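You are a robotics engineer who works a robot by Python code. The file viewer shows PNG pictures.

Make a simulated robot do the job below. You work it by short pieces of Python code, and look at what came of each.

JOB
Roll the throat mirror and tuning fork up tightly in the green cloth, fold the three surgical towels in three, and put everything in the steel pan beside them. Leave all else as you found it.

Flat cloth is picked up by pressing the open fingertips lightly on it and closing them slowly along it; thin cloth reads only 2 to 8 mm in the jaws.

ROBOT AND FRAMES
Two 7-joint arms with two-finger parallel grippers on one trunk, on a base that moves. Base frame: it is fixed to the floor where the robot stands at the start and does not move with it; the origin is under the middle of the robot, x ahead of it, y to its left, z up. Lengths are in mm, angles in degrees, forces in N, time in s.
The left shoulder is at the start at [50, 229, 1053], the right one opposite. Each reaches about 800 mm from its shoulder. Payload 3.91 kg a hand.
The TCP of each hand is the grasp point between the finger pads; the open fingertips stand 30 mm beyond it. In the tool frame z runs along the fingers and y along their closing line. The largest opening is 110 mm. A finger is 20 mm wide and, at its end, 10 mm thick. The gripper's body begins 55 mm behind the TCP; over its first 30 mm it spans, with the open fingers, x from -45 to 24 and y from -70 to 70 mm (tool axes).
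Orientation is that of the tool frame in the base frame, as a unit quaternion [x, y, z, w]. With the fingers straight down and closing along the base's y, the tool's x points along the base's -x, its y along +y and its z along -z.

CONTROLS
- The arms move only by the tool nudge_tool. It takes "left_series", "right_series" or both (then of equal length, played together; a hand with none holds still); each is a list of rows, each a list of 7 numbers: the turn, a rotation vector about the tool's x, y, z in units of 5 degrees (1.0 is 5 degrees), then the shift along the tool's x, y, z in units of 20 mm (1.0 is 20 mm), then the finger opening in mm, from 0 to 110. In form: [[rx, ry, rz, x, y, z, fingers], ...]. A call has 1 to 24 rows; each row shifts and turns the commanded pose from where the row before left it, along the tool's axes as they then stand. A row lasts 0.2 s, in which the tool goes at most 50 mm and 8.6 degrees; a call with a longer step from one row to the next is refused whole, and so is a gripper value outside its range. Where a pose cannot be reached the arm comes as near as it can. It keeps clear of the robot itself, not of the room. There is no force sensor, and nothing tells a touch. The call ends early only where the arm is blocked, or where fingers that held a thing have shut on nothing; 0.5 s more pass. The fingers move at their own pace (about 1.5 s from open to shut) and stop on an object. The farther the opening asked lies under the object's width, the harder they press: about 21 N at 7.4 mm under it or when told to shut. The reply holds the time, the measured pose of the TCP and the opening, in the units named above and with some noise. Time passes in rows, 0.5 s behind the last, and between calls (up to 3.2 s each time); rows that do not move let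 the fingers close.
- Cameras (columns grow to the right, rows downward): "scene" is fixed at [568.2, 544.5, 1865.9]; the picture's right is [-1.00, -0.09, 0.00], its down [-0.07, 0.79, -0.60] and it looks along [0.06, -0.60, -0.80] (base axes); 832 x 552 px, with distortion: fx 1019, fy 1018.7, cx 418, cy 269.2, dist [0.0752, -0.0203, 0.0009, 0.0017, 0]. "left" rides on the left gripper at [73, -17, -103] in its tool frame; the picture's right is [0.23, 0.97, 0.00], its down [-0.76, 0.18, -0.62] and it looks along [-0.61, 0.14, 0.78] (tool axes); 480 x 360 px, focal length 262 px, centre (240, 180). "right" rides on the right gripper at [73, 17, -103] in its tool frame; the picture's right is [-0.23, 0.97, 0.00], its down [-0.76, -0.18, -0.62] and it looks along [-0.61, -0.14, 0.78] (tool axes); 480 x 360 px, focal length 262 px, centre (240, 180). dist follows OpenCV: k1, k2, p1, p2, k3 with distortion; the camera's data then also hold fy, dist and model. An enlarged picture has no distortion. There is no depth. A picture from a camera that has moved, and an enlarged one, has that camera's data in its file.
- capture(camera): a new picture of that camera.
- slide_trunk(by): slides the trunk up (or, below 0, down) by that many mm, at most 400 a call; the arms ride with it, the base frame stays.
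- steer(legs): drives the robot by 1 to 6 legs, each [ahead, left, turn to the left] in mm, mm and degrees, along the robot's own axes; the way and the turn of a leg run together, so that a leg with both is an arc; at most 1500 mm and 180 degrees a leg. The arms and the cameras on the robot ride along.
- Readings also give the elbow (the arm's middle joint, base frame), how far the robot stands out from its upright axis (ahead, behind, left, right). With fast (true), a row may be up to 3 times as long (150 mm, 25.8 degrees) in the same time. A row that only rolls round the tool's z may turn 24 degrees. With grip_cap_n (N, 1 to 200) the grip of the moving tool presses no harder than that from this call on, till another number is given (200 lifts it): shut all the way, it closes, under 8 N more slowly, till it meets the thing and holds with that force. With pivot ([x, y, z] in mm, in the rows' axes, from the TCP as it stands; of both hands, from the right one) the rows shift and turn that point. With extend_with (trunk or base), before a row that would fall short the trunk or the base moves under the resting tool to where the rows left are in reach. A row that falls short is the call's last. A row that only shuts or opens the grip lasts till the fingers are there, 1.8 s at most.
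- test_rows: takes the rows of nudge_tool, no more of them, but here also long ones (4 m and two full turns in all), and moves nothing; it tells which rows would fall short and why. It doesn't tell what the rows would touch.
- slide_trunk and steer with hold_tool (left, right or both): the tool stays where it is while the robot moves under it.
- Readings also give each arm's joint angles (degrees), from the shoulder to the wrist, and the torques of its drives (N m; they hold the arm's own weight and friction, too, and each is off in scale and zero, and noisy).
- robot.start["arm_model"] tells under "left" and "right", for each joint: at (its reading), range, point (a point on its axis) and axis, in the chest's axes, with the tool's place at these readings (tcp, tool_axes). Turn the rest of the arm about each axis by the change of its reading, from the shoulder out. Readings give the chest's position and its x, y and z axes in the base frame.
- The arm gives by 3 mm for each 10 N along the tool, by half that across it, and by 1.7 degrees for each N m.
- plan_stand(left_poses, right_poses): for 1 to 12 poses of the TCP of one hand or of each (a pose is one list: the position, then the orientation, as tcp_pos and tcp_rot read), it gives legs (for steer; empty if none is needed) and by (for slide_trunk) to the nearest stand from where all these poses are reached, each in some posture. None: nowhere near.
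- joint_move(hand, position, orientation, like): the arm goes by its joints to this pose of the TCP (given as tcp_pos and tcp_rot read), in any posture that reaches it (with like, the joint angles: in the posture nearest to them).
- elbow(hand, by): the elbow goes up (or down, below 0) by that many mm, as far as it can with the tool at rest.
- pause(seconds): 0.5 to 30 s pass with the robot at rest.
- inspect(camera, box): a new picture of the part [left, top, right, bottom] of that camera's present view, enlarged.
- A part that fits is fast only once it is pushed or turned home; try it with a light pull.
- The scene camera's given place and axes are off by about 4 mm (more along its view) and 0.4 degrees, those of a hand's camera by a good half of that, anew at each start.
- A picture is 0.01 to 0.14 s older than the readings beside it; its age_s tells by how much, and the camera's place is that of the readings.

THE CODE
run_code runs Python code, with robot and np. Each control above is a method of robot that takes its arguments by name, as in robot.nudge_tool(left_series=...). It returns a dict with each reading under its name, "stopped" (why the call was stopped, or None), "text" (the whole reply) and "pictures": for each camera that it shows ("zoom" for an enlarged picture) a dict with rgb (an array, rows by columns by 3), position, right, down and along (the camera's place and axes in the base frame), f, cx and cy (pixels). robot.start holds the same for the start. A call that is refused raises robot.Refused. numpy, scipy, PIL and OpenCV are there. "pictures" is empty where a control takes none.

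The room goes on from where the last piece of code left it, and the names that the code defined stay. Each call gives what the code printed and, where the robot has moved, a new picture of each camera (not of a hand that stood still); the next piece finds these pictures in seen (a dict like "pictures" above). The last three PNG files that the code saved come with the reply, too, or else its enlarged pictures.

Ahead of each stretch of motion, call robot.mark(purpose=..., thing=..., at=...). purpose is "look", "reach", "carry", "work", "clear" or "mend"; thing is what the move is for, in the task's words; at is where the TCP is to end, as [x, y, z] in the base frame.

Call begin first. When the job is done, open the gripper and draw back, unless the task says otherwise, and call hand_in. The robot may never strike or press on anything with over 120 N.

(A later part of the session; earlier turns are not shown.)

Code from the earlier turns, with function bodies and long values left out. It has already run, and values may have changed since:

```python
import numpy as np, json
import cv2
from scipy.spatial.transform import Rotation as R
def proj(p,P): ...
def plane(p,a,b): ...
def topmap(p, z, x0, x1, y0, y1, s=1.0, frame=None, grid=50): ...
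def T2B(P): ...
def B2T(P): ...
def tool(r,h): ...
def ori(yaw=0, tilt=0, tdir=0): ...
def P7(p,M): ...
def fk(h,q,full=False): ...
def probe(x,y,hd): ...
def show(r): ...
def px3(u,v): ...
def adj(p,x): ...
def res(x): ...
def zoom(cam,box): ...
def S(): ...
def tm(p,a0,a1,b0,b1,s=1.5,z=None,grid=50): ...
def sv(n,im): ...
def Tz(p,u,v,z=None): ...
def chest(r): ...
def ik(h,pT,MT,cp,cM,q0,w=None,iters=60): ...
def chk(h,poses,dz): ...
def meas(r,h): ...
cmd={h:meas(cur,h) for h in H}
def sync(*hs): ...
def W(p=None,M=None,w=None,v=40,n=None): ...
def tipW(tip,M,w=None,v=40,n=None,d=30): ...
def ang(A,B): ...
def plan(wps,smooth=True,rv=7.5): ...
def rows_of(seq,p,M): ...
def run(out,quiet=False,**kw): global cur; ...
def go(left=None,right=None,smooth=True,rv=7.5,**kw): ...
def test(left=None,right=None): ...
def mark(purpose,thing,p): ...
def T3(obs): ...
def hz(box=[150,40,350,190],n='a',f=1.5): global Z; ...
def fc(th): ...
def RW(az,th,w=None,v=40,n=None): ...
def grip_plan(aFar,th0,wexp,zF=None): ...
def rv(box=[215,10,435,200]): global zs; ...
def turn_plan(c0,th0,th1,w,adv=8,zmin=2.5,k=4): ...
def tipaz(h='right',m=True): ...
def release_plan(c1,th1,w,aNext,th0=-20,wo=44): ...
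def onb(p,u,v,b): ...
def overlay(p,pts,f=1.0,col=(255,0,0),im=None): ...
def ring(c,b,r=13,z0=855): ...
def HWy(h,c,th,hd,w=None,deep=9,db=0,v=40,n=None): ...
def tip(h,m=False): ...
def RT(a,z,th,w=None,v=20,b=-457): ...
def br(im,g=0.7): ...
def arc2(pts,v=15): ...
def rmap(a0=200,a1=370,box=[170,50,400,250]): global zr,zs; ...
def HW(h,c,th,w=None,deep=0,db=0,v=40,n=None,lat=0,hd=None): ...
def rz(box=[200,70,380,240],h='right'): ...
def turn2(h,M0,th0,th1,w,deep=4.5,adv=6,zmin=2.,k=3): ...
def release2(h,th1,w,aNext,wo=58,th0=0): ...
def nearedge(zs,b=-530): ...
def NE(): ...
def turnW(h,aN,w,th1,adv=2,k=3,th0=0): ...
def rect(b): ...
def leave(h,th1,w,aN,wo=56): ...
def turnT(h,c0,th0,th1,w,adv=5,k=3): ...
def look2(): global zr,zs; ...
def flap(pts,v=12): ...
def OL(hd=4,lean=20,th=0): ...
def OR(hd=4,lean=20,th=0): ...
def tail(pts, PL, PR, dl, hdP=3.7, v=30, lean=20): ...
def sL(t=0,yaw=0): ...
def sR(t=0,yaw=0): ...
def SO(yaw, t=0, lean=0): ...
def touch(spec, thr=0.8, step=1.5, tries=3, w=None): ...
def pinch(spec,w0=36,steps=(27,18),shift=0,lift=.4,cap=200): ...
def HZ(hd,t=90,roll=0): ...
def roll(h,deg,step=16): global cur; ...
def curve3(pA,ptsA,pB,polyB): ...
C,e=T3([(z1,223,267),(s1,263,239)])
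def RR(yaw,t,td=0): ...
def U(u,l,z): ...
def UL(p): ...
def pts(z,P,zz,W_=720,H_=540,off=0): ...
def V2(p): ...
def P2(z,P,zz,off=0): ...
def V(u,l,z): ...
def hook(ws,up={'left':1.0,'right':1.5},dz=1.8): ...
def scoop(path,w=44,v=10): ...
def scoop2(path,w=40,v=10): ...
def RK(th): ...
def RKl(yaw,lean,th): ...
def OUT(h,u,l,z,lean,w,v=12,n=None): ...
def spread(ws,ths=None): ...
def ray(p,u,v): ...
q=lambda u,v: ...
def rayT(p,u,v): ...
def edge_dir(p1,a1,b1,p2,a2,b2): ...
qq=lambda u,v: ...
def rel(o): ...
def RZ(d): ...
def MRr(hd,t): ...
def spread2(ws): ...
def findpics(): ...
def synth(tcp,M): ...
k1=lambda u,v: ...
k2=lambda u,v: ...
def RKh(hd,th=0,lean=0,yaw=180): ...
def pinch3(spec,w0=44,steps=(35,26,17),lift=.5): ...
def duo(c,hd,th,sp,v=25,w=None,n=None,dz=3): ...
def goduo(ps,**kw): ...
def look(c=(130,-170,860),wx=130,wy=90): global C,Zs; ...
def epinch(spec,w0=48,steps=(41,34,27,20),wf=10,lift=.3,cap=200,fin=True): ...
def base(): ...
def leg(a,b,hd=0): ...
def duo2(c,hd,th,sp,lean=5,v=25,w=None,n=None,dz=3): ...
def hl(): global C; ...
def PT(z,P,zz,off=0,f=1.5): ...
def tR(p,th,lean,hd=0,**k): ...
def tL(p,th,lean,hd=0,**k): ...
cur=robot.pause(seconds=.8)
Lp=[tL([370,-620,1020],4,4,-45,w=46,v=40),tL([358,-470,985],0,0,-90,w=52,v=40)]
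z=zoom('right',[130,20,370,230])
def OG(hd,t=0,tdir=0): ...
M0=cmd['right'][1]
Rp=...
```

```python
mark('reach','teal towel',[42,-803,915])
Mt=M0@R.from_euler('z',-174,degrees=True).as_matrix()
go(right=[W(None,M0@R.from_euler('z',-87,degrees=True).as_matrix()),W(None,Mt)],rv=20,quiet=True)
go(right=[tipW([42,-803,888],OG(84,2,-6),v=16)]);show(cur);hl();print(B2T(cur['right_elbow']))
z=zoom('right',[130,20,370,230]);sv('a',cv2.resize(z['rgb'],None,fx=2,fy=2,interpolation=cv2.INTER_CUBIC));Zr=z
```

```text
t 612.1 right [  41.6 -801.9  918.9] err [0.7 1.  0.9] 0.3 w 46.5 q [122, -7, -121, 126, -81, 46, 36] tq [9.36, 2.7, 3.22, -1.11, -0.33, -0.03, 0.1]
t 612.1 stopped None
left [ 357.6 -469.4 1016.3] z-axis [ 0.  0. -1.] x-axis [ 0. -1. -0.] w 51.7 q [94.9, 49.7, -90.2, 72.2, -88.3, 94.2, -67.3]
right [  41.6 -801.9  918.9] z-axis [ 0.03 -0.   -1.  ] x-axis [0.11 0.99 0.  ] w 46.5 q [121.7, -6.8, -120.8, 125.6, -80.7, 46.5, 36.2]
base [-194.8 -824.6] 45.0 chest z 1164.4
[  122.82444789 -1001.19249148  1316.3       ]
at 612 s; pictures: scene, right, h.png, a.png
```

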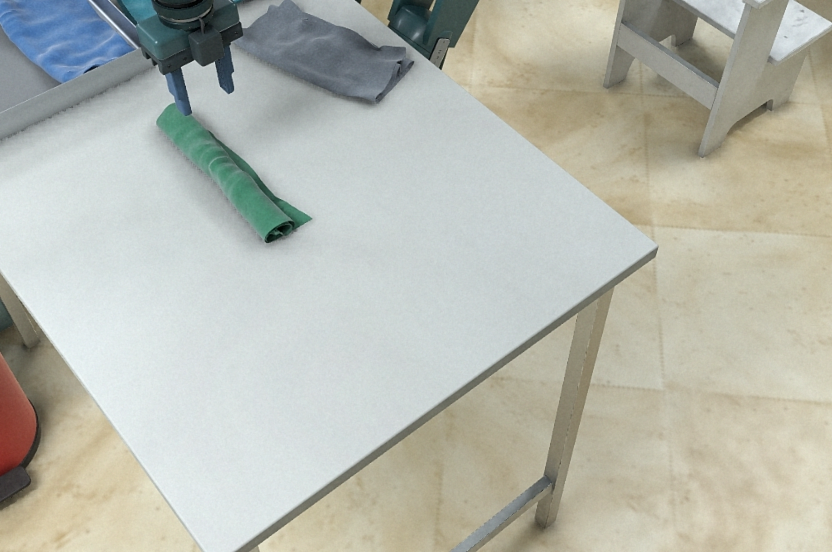

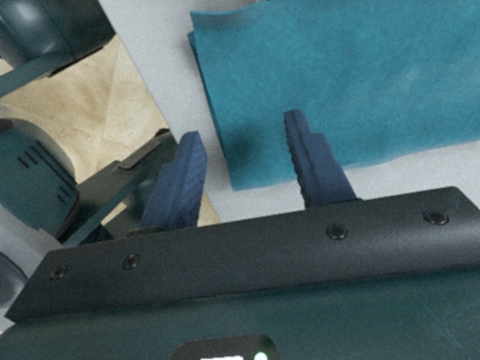

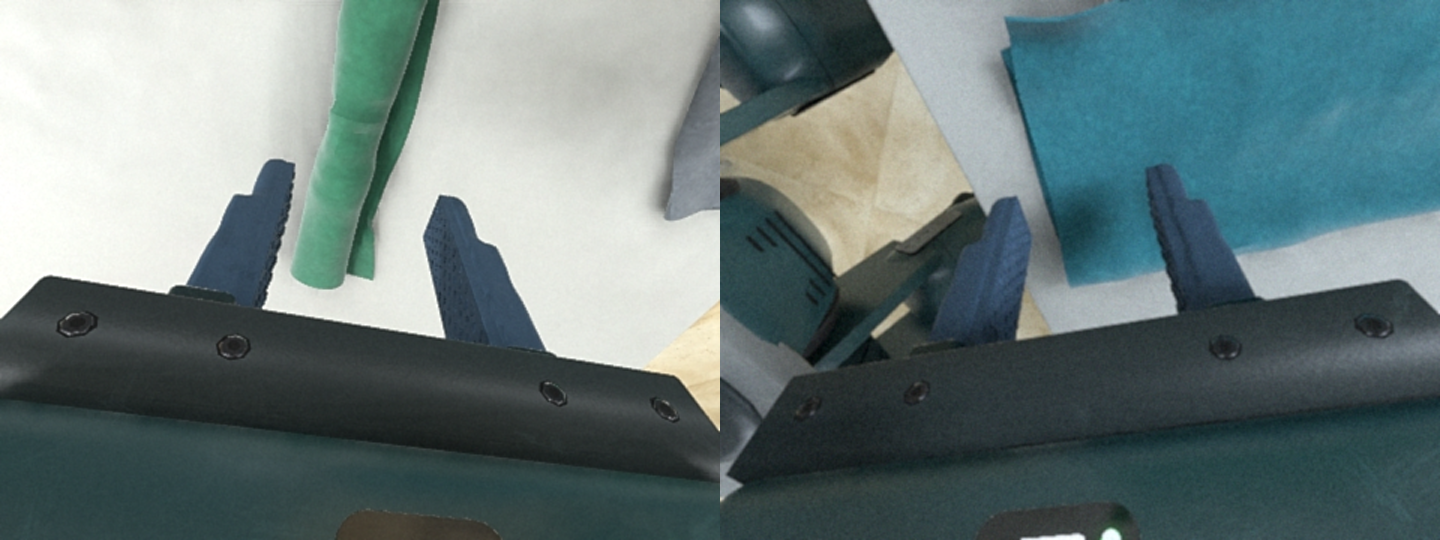

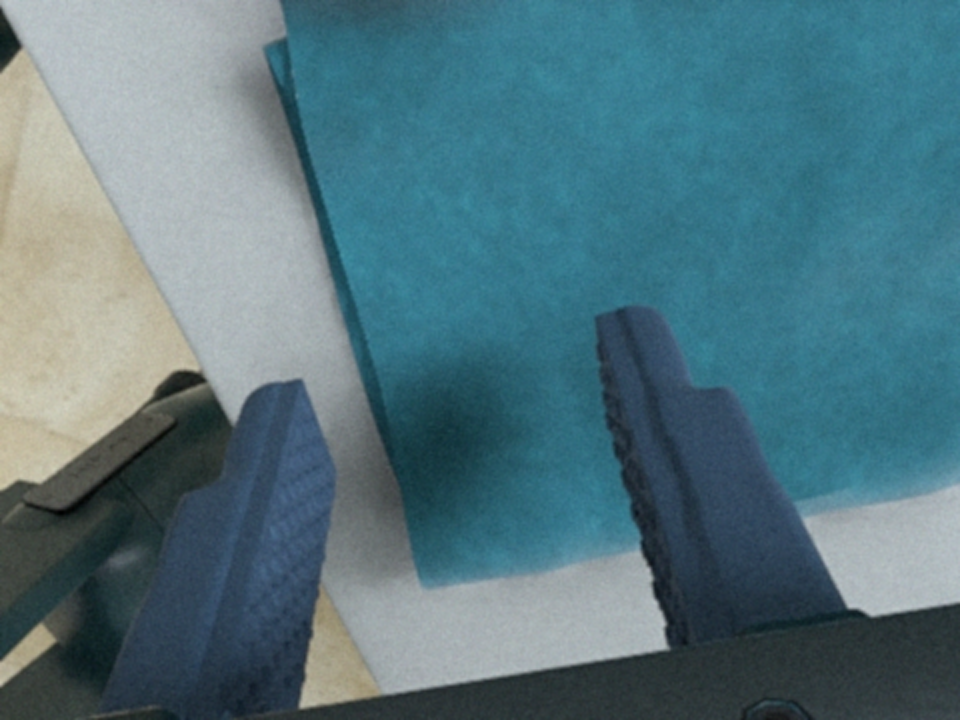

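```python
print(PT(C['right'],[(1001,52),(1030,145),(1058,235),(1070,287)],858,720),PT(C['right'],[(1005,17),(1033,140)],863,720))
print('edge',PT(C['right'],[(870,3),(973,195),(1050,333)],854,720))
print(tip('right',True))
```

```text
[(31.0, -746.0), (27.0, -782.0), (21.0, -828.0), (15.0, -862.0)] [(38.0, -736.0), (30.0, -778.0)]
edge [(-6.0, -717.0), (-9.0, -796.0), (-11.0, -896.0)]
[  42.56061559 -801.98939123  888.91392561]
at 612 s; pictures: none, as the robot has not moved
```

```python
Mg=OG(84,2,-6);ug=np.array([np.cos(np.radians(-6)),np.sin(np.radians(-6)),0])
spec={'right':[[41.0,-803.5,856.0],Mg,ug]}
touch(spec,thr=1.5,tries=5)
def rz(box=[130,50,370,230],h='right',n='a'):
    global Zr
    Zr=zoom(h,box);sv(n,cv2.resize(Zr['rgb'],None,fx=2,fy=2,interpolation=cv2.INTER_CUBIC))
rz()
```

```text
give {'right': np.float64(1.1)} {'right': 856.0}
give {'right': np.float64(1.4)} {'right': 855.0}
give {'right': np.float64(1.2)} {'right': 854.0}
give {'right': np.float64(1.3)} {'right': 853.0}
give {'right': np.float64(1.6)} {'right': 852.0}
at 615 s; pictures: scene, right, a.png
```

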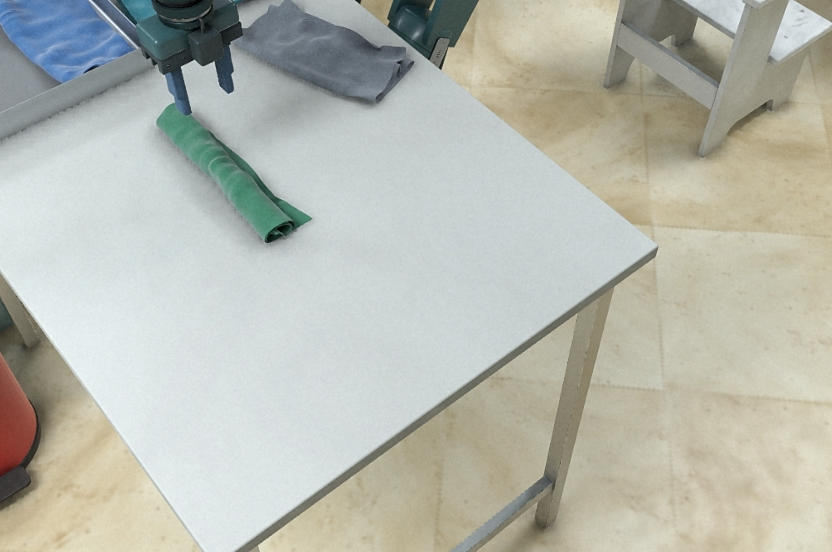

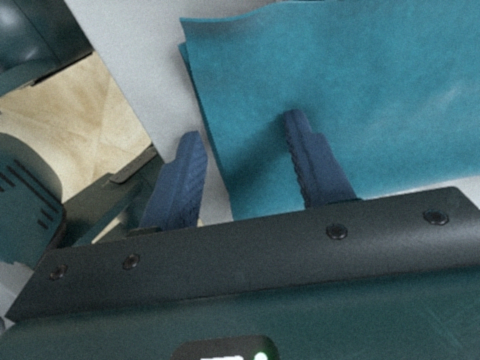

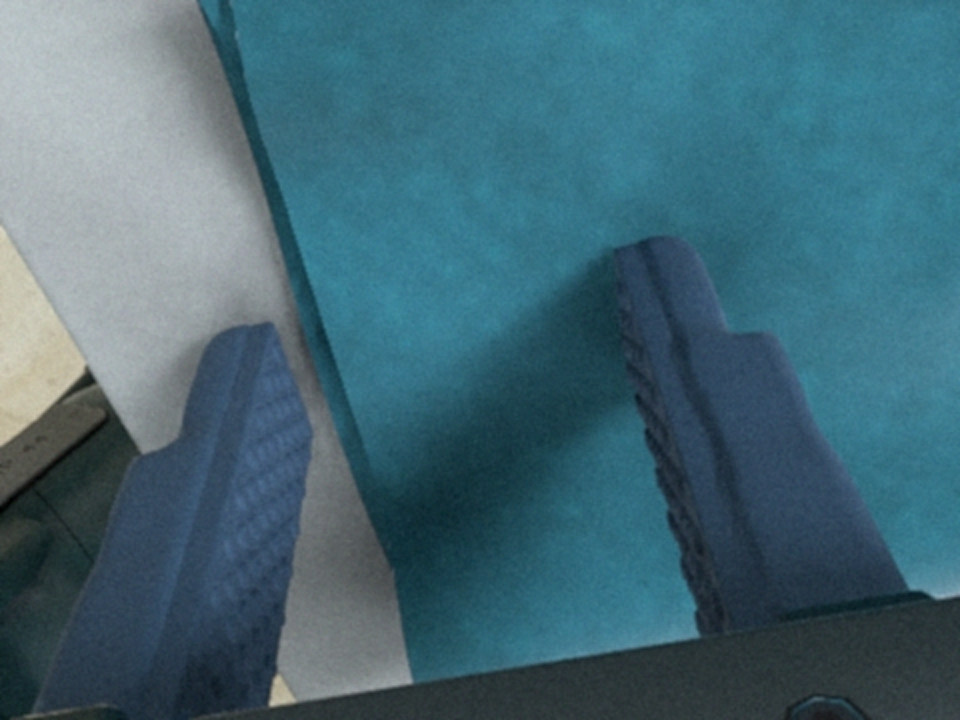

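```python
for k in range(3):
    spec['right'][0][2]-=1.3
    go(right=[tipW(spec['right'][0],Mg,n=1)],quiet=True)
    e=(meas(cur,'right')[0]-cmd['right'][0]);print(spec['right'][0][2],e.round(1),cur['right_joint torques'])
    if e[2]>2.5: break
rz()
```

```text
850.7 [1.3 1.2 2.6] [8.66, 1.79, 2.35, -0.71, -0.27, 0.02, 0.11]
at 616 s; pictures: scene, a.png
```

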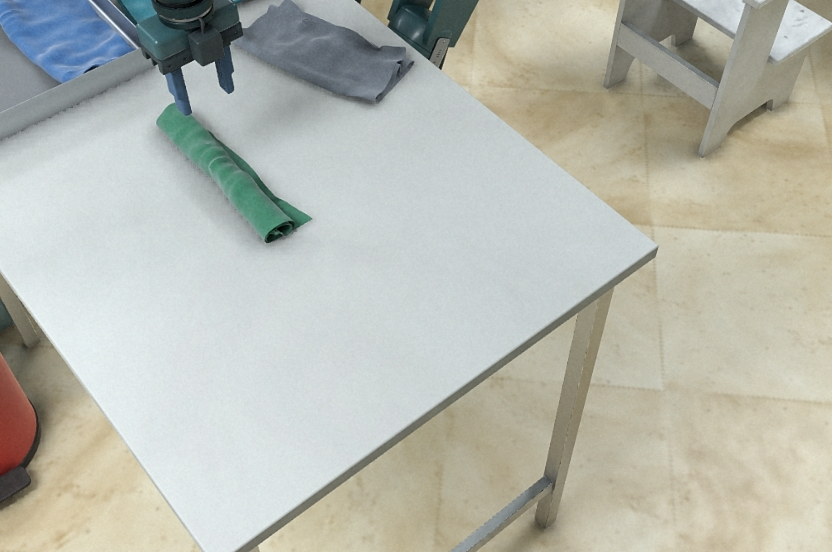

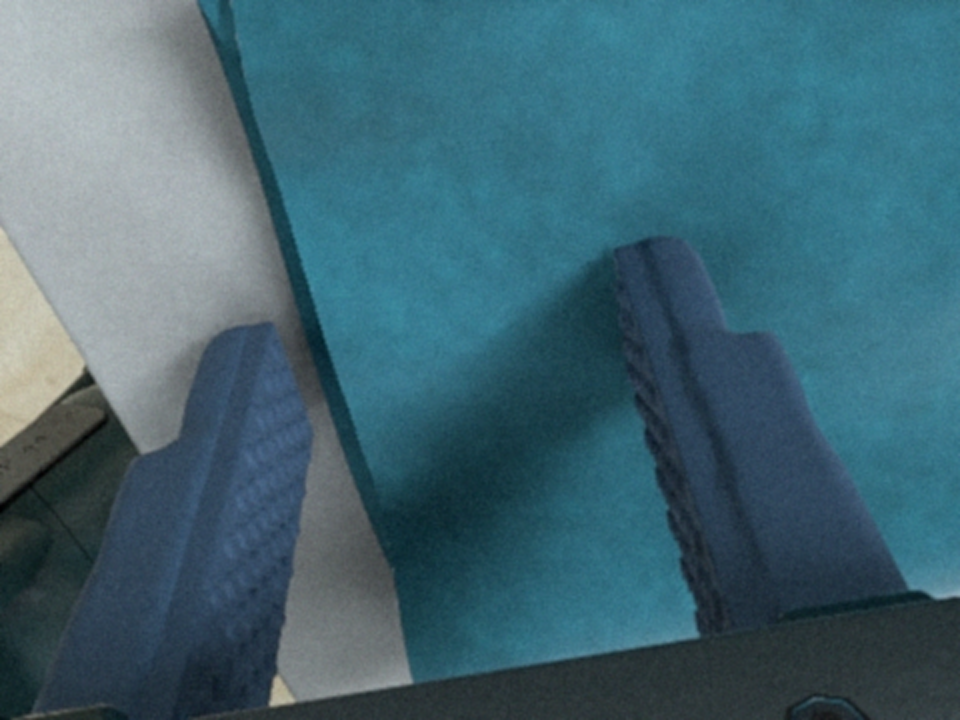

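```python
epinch(spec,w0=46.5,steps=(40,33,26,19),fin=False)
print((meas(cur,'right')[0]-cmd['right'][0]).round(1),cur['right_width']);rz()
```

```text
[1.  1.4 3. ] 18.9
at 617 s; pictures: scene, right, a.png
```

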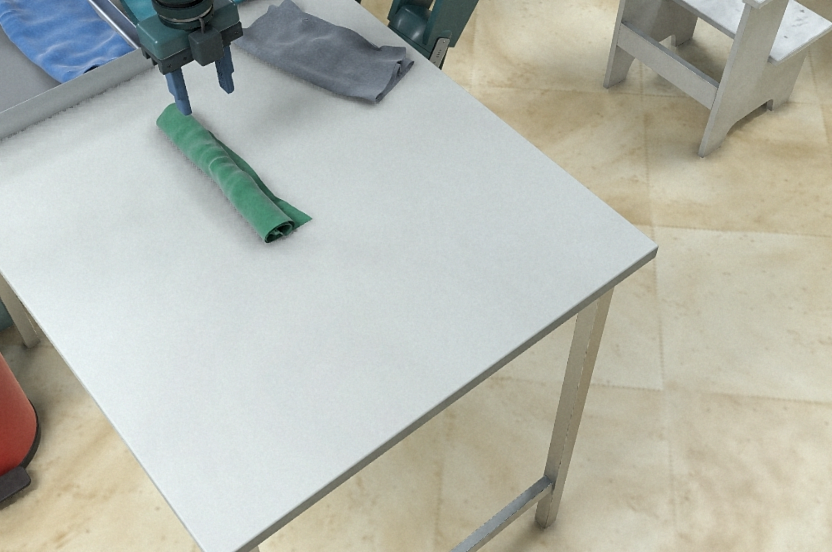

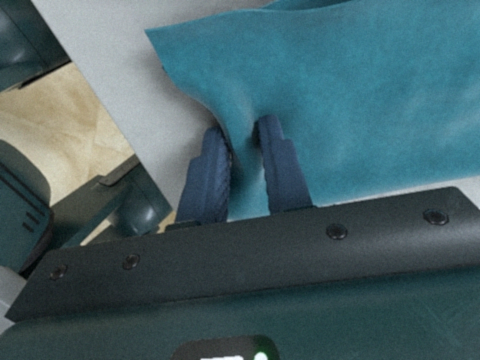

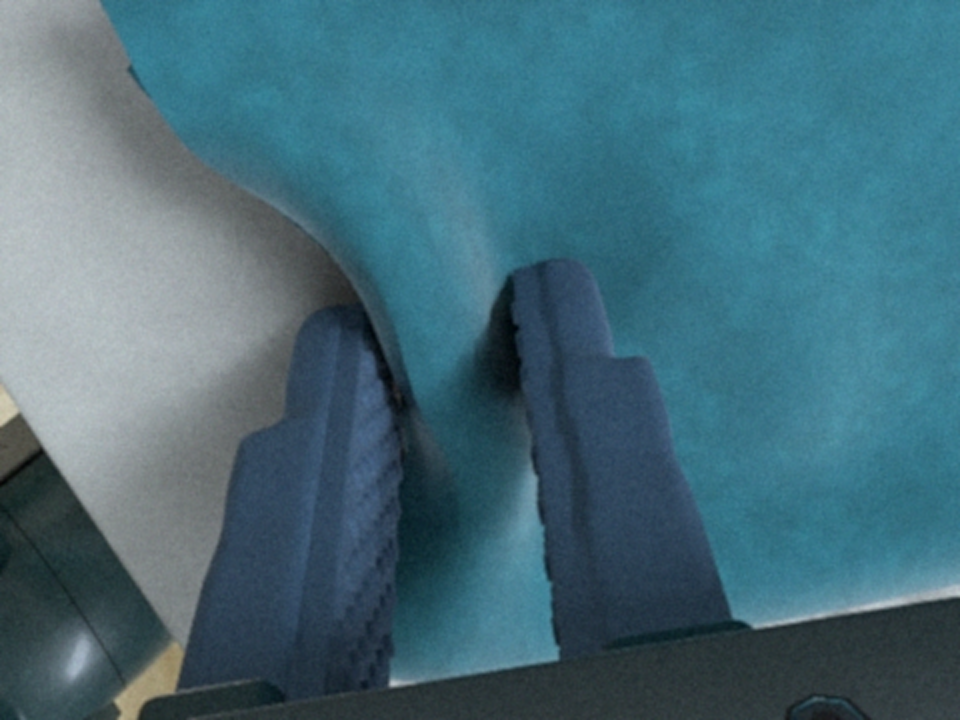

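```python
c=np.array(spec['right'][0])
go(right=[tipW(c+ug*(46.5-14)/2,Mg,0,n=1),tipW(c+ug*(46.5-11)/2+[0,0,.3],Mg,0,n=1),W(n=1)],grip_cap_n=200,quiet=True)
print(cur['right_width']);rz(n='b')
mark('carry','teal towel',[66,-806,920])
go(right=[tipW(tip('right')+[0,0,14],Mg,v=8),tipW(tip('right')+ug*6+[0,0,40],Mg,v=12)]);rz();hl()
```

```text
6.8
t 619.3 right [  64.6 -804.8  922.2] err [1.1 1.  1.2] 0.1 w 5.3 q [120, -3, -121, 123, -80, 49, 31] tq [9.3, 2.19, 3.54, -1.49, -0.23, 0.17, 0.11]
at 619 s; pictures: scene, right, b.png, a.png, h.png
```

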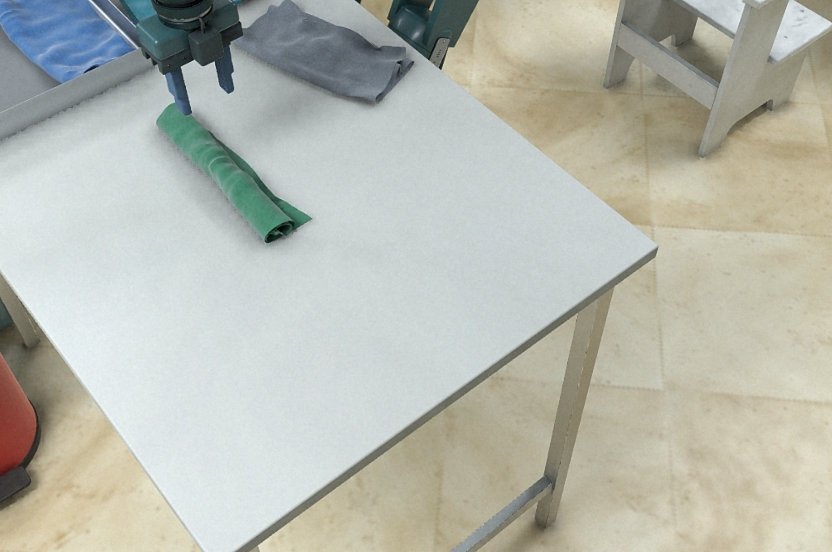

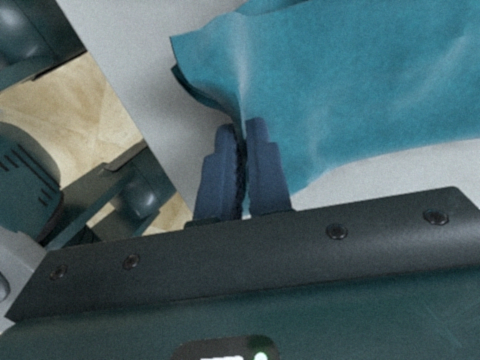

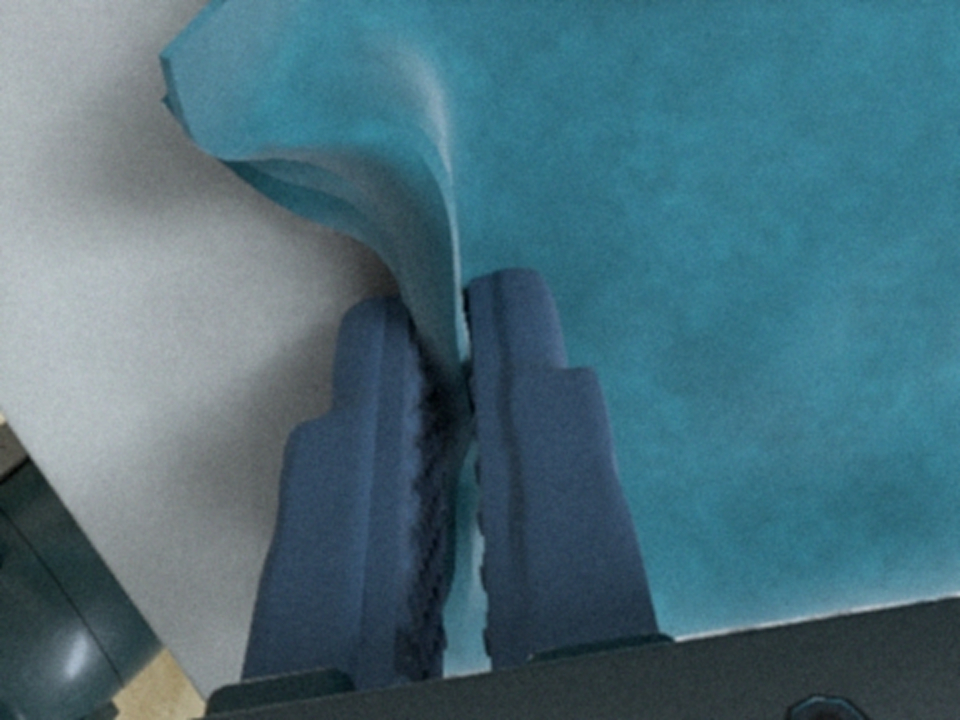

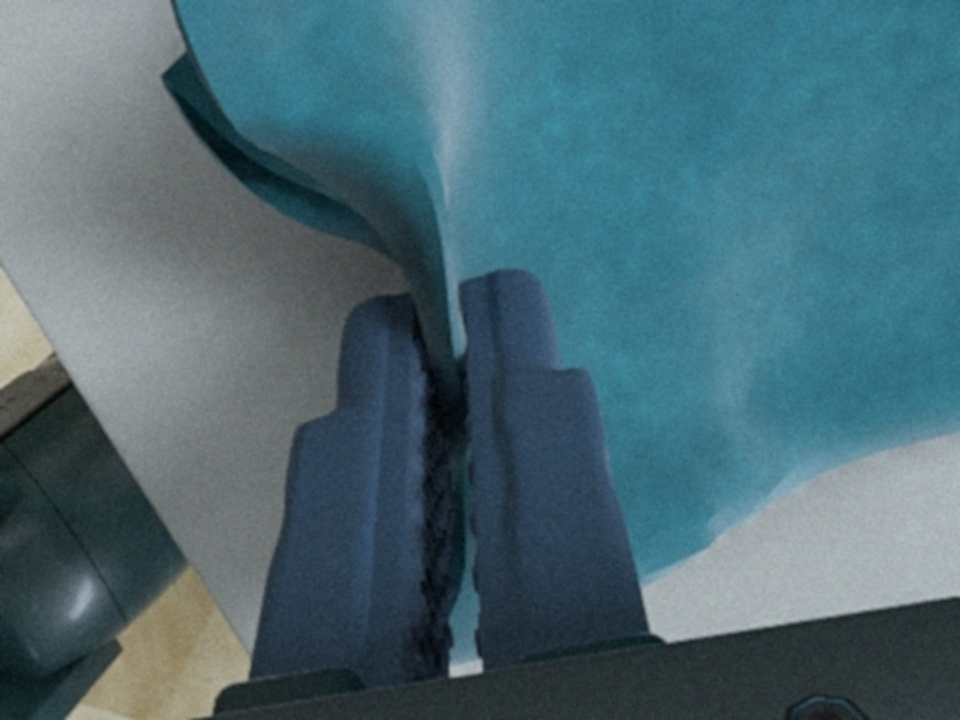

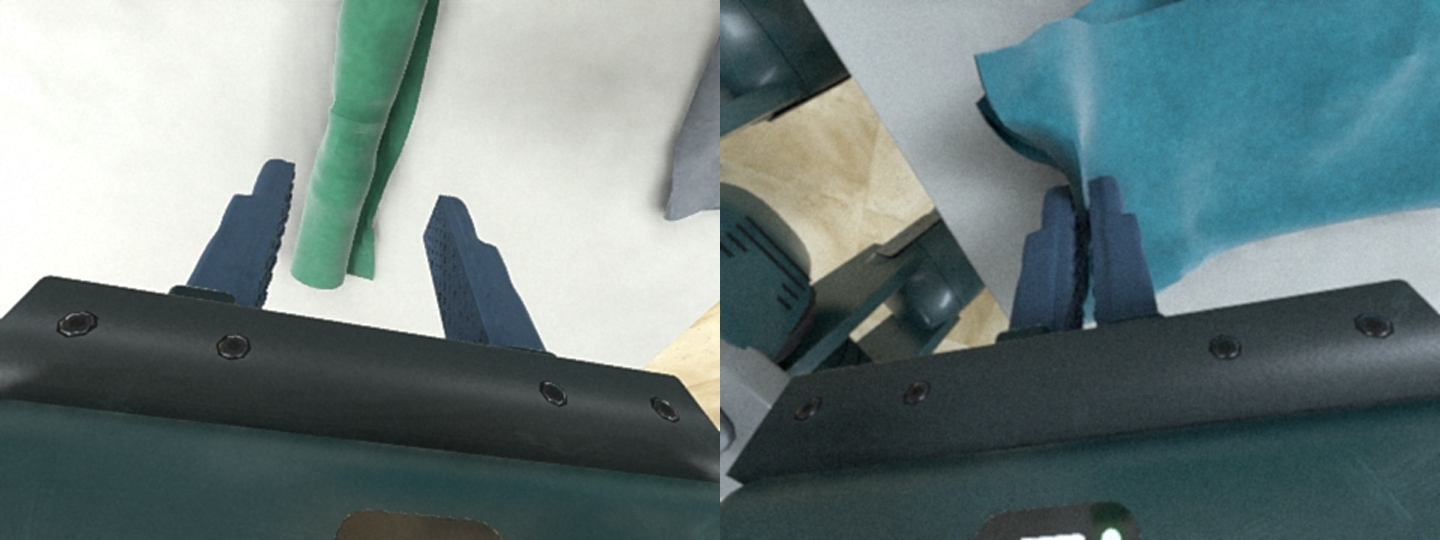

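```python
mark('carry','teal towel',[235,-815,1195])
Rp=[tipW([84,-808,960],OG(84,4,-6),v=20),tipW([125,-812,1040],OG(84,6,-6),v=24),tipW([185,-816,1105],OG(86,8,-4),v=24),tipW([228,-816,1165],OG(92,8,0),v=20)]
test(None,Rp)
go(right=Rp);rz([100,0,400,225]);hl()
Zs=zoom('scene',[60,0,280,147]);sv('b',Zs['rgb'])
```

```text
every row is in reach
t 623.0 right [ 225.2 -816.5 1196.5] err [ 1.4 -0.5  1.8] 0.4 w 5.3 q [132, 11, -102, 87, -56, 88, -20] tq [10.96, 2.43, 4.24, -4.09, -0.25, 0.07, 0.0]
at 624 s; pictures: scene, right, a.png, h.png, b.png
```

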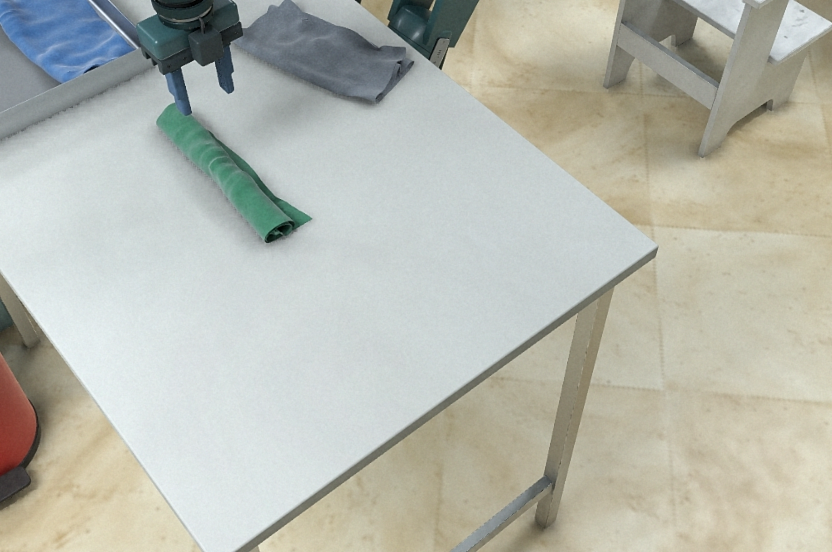

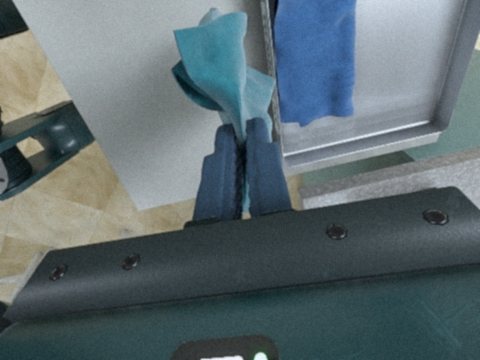

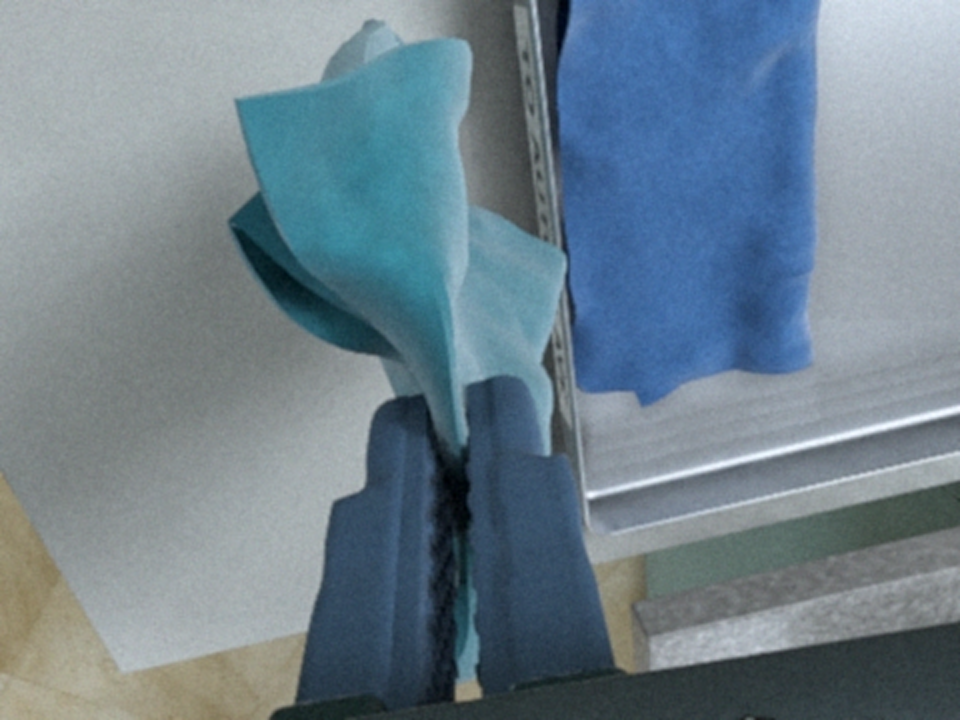

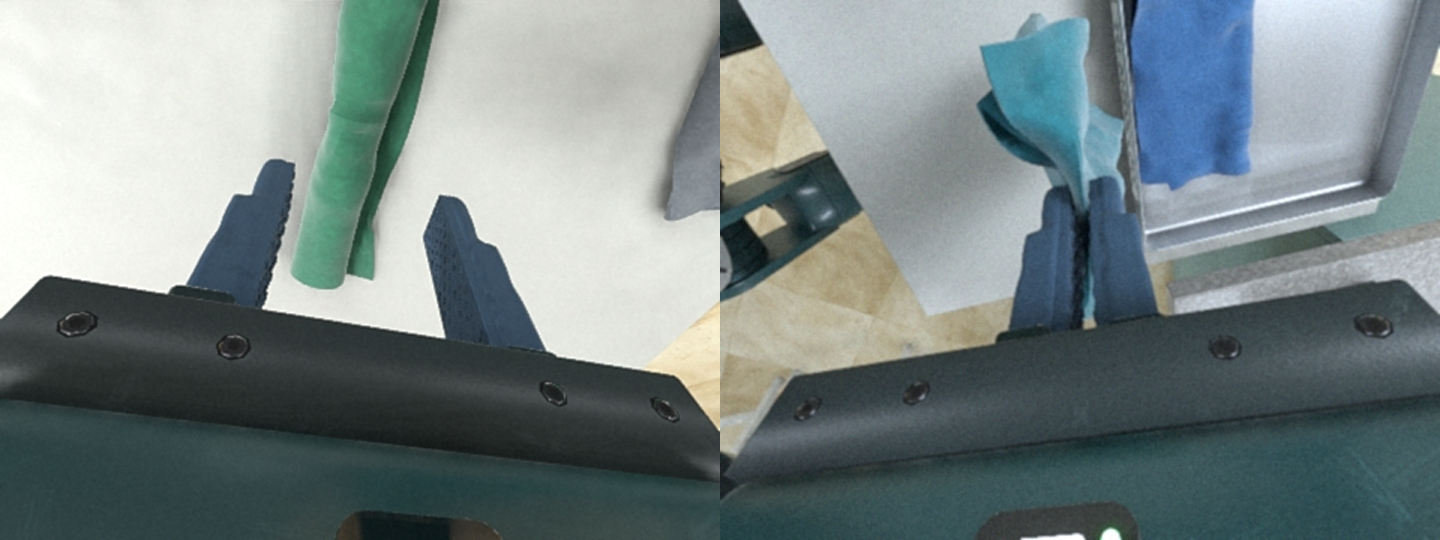

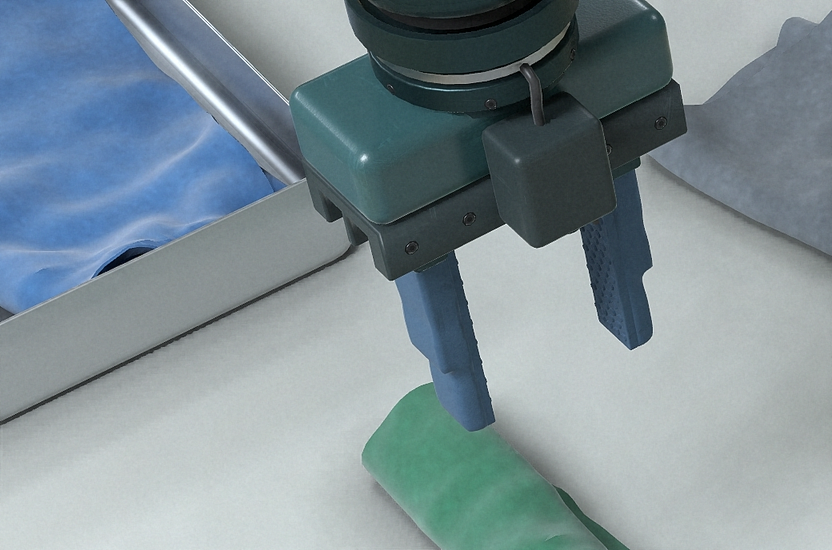

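```python
s=S();print(B2T(C['left']['position']),proj(Zs,[C['left']['position'],T2B(tip('left')),T2B([358,-397,1118])]))
def ON(th,lean,hd=0): # camera on the near side; th: fingers lean to far; lean: fingers lean to +b
    return RKh(hd,th,lean,yaw=0)
print(ON(0,0).round(2),OG(180).round(2))
for th,ln in((15,25),(20,28),(25,30)):
    print(th,ln,end=' ')
    test(None,[tipW([360,-800,1170],OG(135,14,20)),tipW([530,-758,1140],ON(th,ln)),tipW([530,-765,1105],ON(th,ln)),tipW([530,-870,1020],ON(th,ln)),tipW([530,-960,910],ON(th,ln-3)),tipW([530,-1005,872],ON(th,ln-6))])
```

```text
[ 374.83730471 -542.28019049 1119.5       ] [[291.5656659  -41.64099806]
 [534.69375442 375.15434207]
 [593.51085635 173.10987128]]
[[-1.  0.  0.]
 [ 0.  1.  0.]
 [ 0.  0. -1.]] [[-1.  0.  0.]
 [ 0.  1.  0.]
 [ 0.  0. -1.]]
15 25 right hand would fall short: row 2, 3, 4, 5, 6 (row 2: joint 4 at its end (1 is at the shoulder); short by 80.0 mm and 23.0 degrees; no clear posture reaches the last pose from here; it does with the base 100.0 mm ahead and 0.0 to the left; it does with the tool turned by [22.0, -18.0, -10.0] degrees about the base axes; with extend_with the robot looks for a place from which the rows are in reach)
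20 28 right hand would fall short: row 2, 3, 4, 5, 6 (row 2: the arm is stretched; short by 61.0 mm and 18.0 degrees; the last pose is in reach with the trunk moved by -50.0 mm; with extend_with the robot looks for a place from which the rows are in reach)
25 30 right hand would fall short: row 2, 3, 4, 5, 6 (row 2: the arm is stretched; short by 38.0 mm and 12.0 degrees; another posture of the arm reaches the last pose; with extend_with the robot looks for a place from which the rows are in reach)
at 624 s; pictures: scene
```

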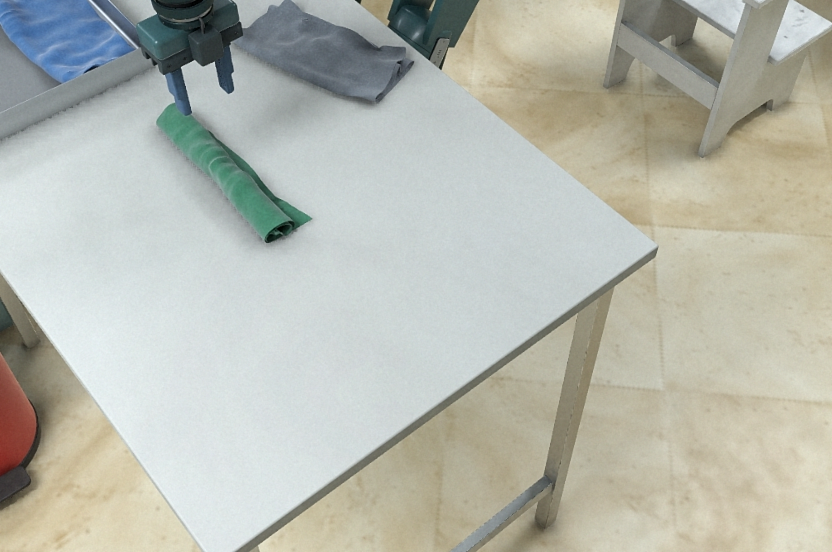

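```python
A=[tipW([330,-800,1172],OG(125,16,15),v=24),tipW([450,-775,1160],ON(28,22,-20),v=24),tipW([515,-765,1135],ON(35,28),v=18),tipW([515,-765,1105],ON(35,28),v=12)]
B=[tipW([515,-775,1085],ON(34,27),v=12),tipW([515,-815,1060],ON(32,26),v=18),tipW([515,-875,1010],ON(29,24),v=22),tipW([515,-935,948],ON(26,21),v=22),tipW([515,-985,895],ON(24,18),v=16)]
test(None,A+B+[tipW([515,-1000,870],ON(24,15))])
```

```text
every row is in reach
at 624 s; pictures: scene
```

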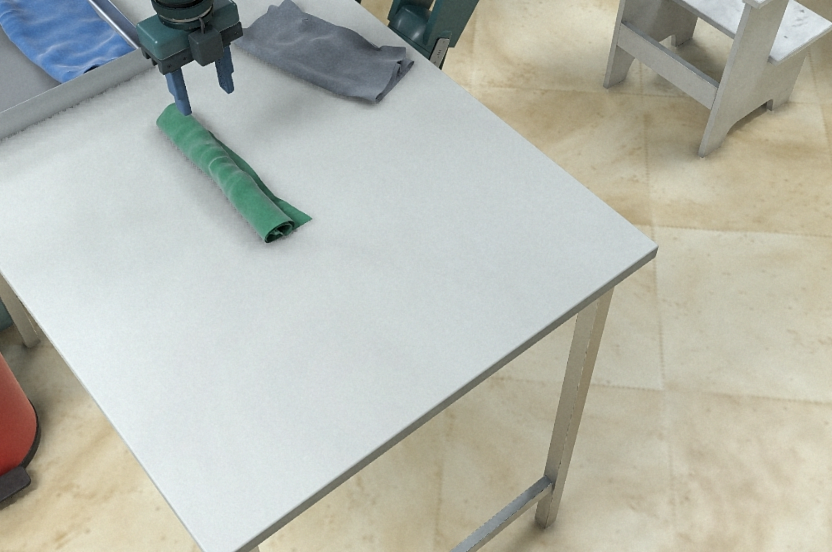

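```python
mark('carry','teal towel',[505,-1005,897])
go(right=A[:3],rv=5.5);cur=robot.pause(seconds=.6);rz([60,0,420,270]);hl()
Zs=zoom('scene',[0,0,180,120]);sv('b',Zs['rgb'])
```

```text
t 629.1 right [ 501.1 -780.3 1157.2] err [ 1.3 -1.2  0.5] 0.3 w 4.8 q [104, 0, -91, 37, -77, 57, -152] tq [16.88, 0.37, 3.53, -1.19, -0.02, -0.51, -0.02]
at 631 s; pictures: scene, right, a.png, h.png, b.png
```

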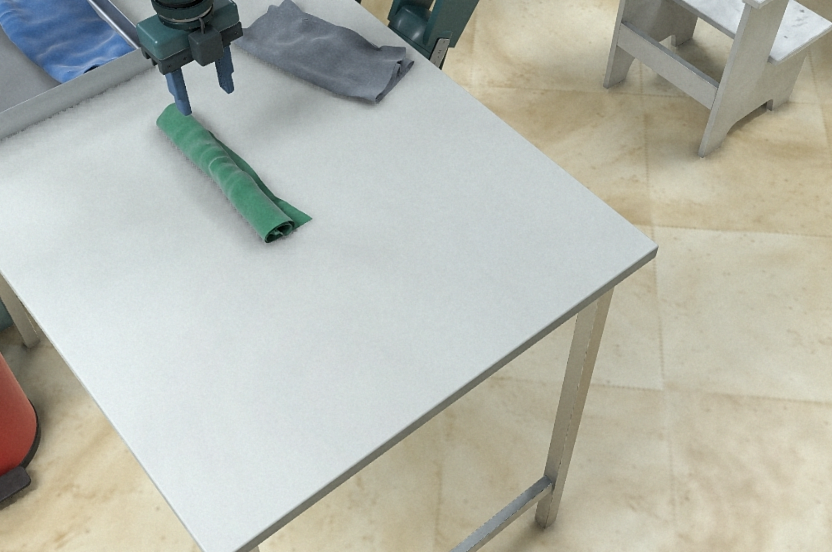

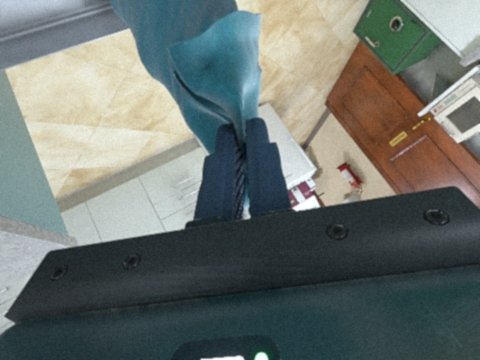

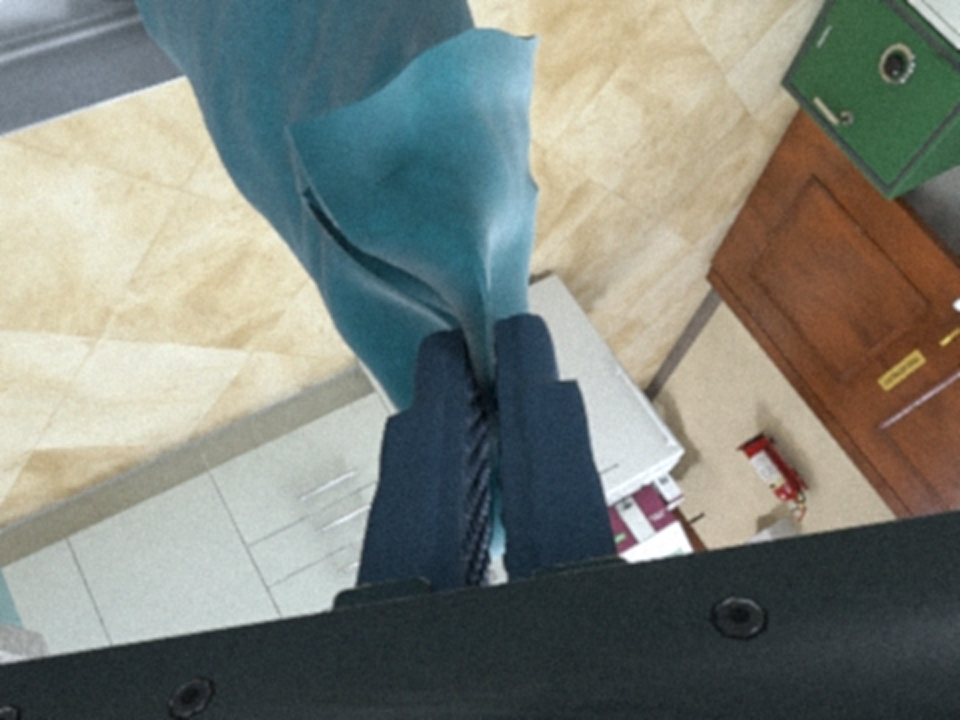

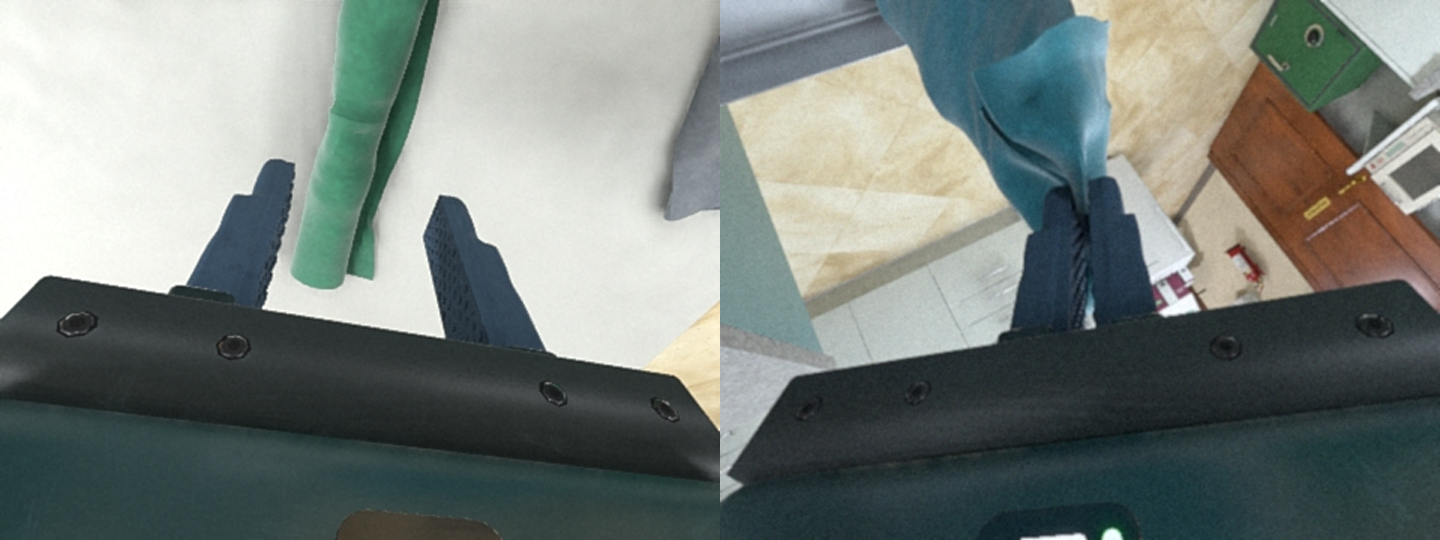

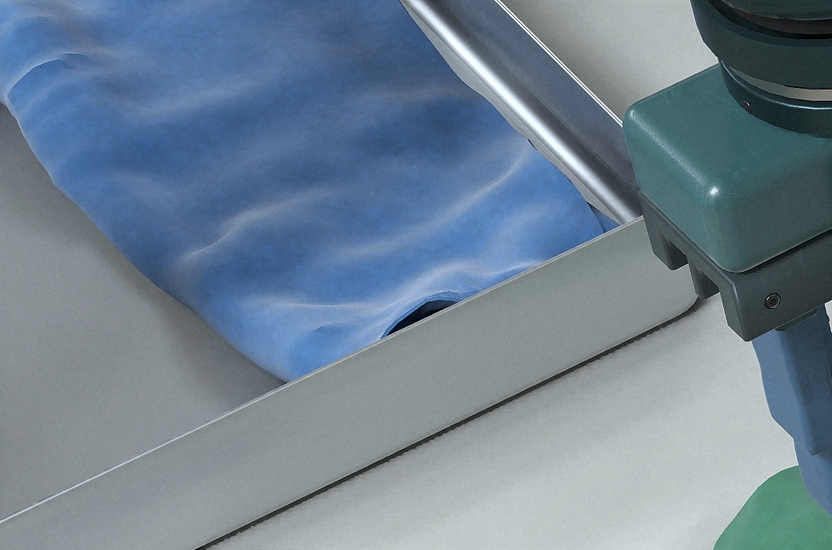

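```python
s=S()
for a in (440,460,480,500,520): print(a,proj(s,[T2B([a,-750,900]),T2B([a,-770,950]),T2B([a,-790,900])]).round(0).tolist())
p=C['right'];print(B2T(p['position']))
for u,v in [(878,0),(1072,0),(925,90),(975,160),(1030,228),(975,70),(1105,20)]:
    o,d=rayT(p,(u-720)/1.5,v/1.5);print((u,v),[(o+d*k).round(0).tolist() for k in (100,150,200,250)])
print(proj(p,[T2B([515,-765,z]) for z in (1100,1050,1000,900)]).round(0)*1.5+[720,0])
print(proj(p,[T2B([575,-765,z]) for z in (1100,1050,1000,900)]).round(0)*1.5+[720,0])
```

```text
440 [[53.0, 65.0], [36.0, 29.0], [40.0, 51.0]]
460 [[40.0, 71.0], [22.0, 35.0], [26.0, 56.0]]
480 [[27.0, 77.0], [8.0, 41.0], [13.0, 62.0]]
500 [[13.0, 84.0], [-6.0, 48.0], [-0.0, 69.0]]
520 [[-0.0, 90.0], [-20.0, 54.0], [-14.0, 75.0]]
[ 383.2518754  -810.91005666 1196.7       ]
(878, 0) [[438.0, -803.0, 1114.0], [466.0, -799.0, 1072.0], [494.0, -795.0, 1031.0], [521.0, -791.0, 989.0]]
(1072, 0) [[440.0, -767.0, 1127.0], [469.0, -745.0, 1092.0], [497.0, -723.0, 1058.0], [526.0, -701.0, 1023.0]]
(925, 90) [[452.0, -802.0, 1124.0], [486.0, -797.0, 1088.0], [520.0, -793.0, 1052.0], [554.0, -788.0, 1016.0]]
(975, 160) [[463.0, -798.0, 1137.0], [503.0, -792.0, 1108.0], [542.0, -786.0, 1078.0], [582.0, -779.0, 1048.0]]
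(1030, 228) [[472.0, -793.0, 1155.0], [517.0, -785.0, 1134.0], [562.0, -776.0, 1113.0], [606.0, -767.0, 1092.0]]
(975, 70) [[450.0, -790.0, 1125.0], [484.0, -780.0, 1090.0], [517.0, -770.0, 1054.0], [551.0, -759.0, 1018.0]]
(1105, 20) [[443.0, -762.0, 1133.0], [472.0, -738.0, 1101.0], [502.0, -713.0, 1069.0], [531.0, -689.0, 1037.0]]
[[1033.5  139.5]
 [ 979.5   57. ]
 [ 933.   -13.5]
 [ 859.5 -129. ]]
[[1038.   211.5]
 [ 996.   145.5]
 [ 960.    85.5]
 [ 898.5  -15. ]]
at 631 s; pictures: none, as the robot has not moved
```

```python
Rp=[tipW([484,-765,1122],ON(26,26),v=10)]
test(None,Rp)
go(right=Rp,rv=3);rz([60,0,420,270])
Zs=zoom('scene',[0,0,180,120]);sv('b',Zs['rgb'])
```

```text
every row is in reach
t 631.8 right [ 473.3 -779.3 1147.3] err [ 1.1 -1.2  1.1] 0.1 w 4.8 q [104, 0, -91, 38, -75, 65, -148] tq [16.26, 0.45, 3.63, -1.43, -0.03, -0.41, 0.01]
at 632 s; pictures: scene, right, a.png, b.png
```

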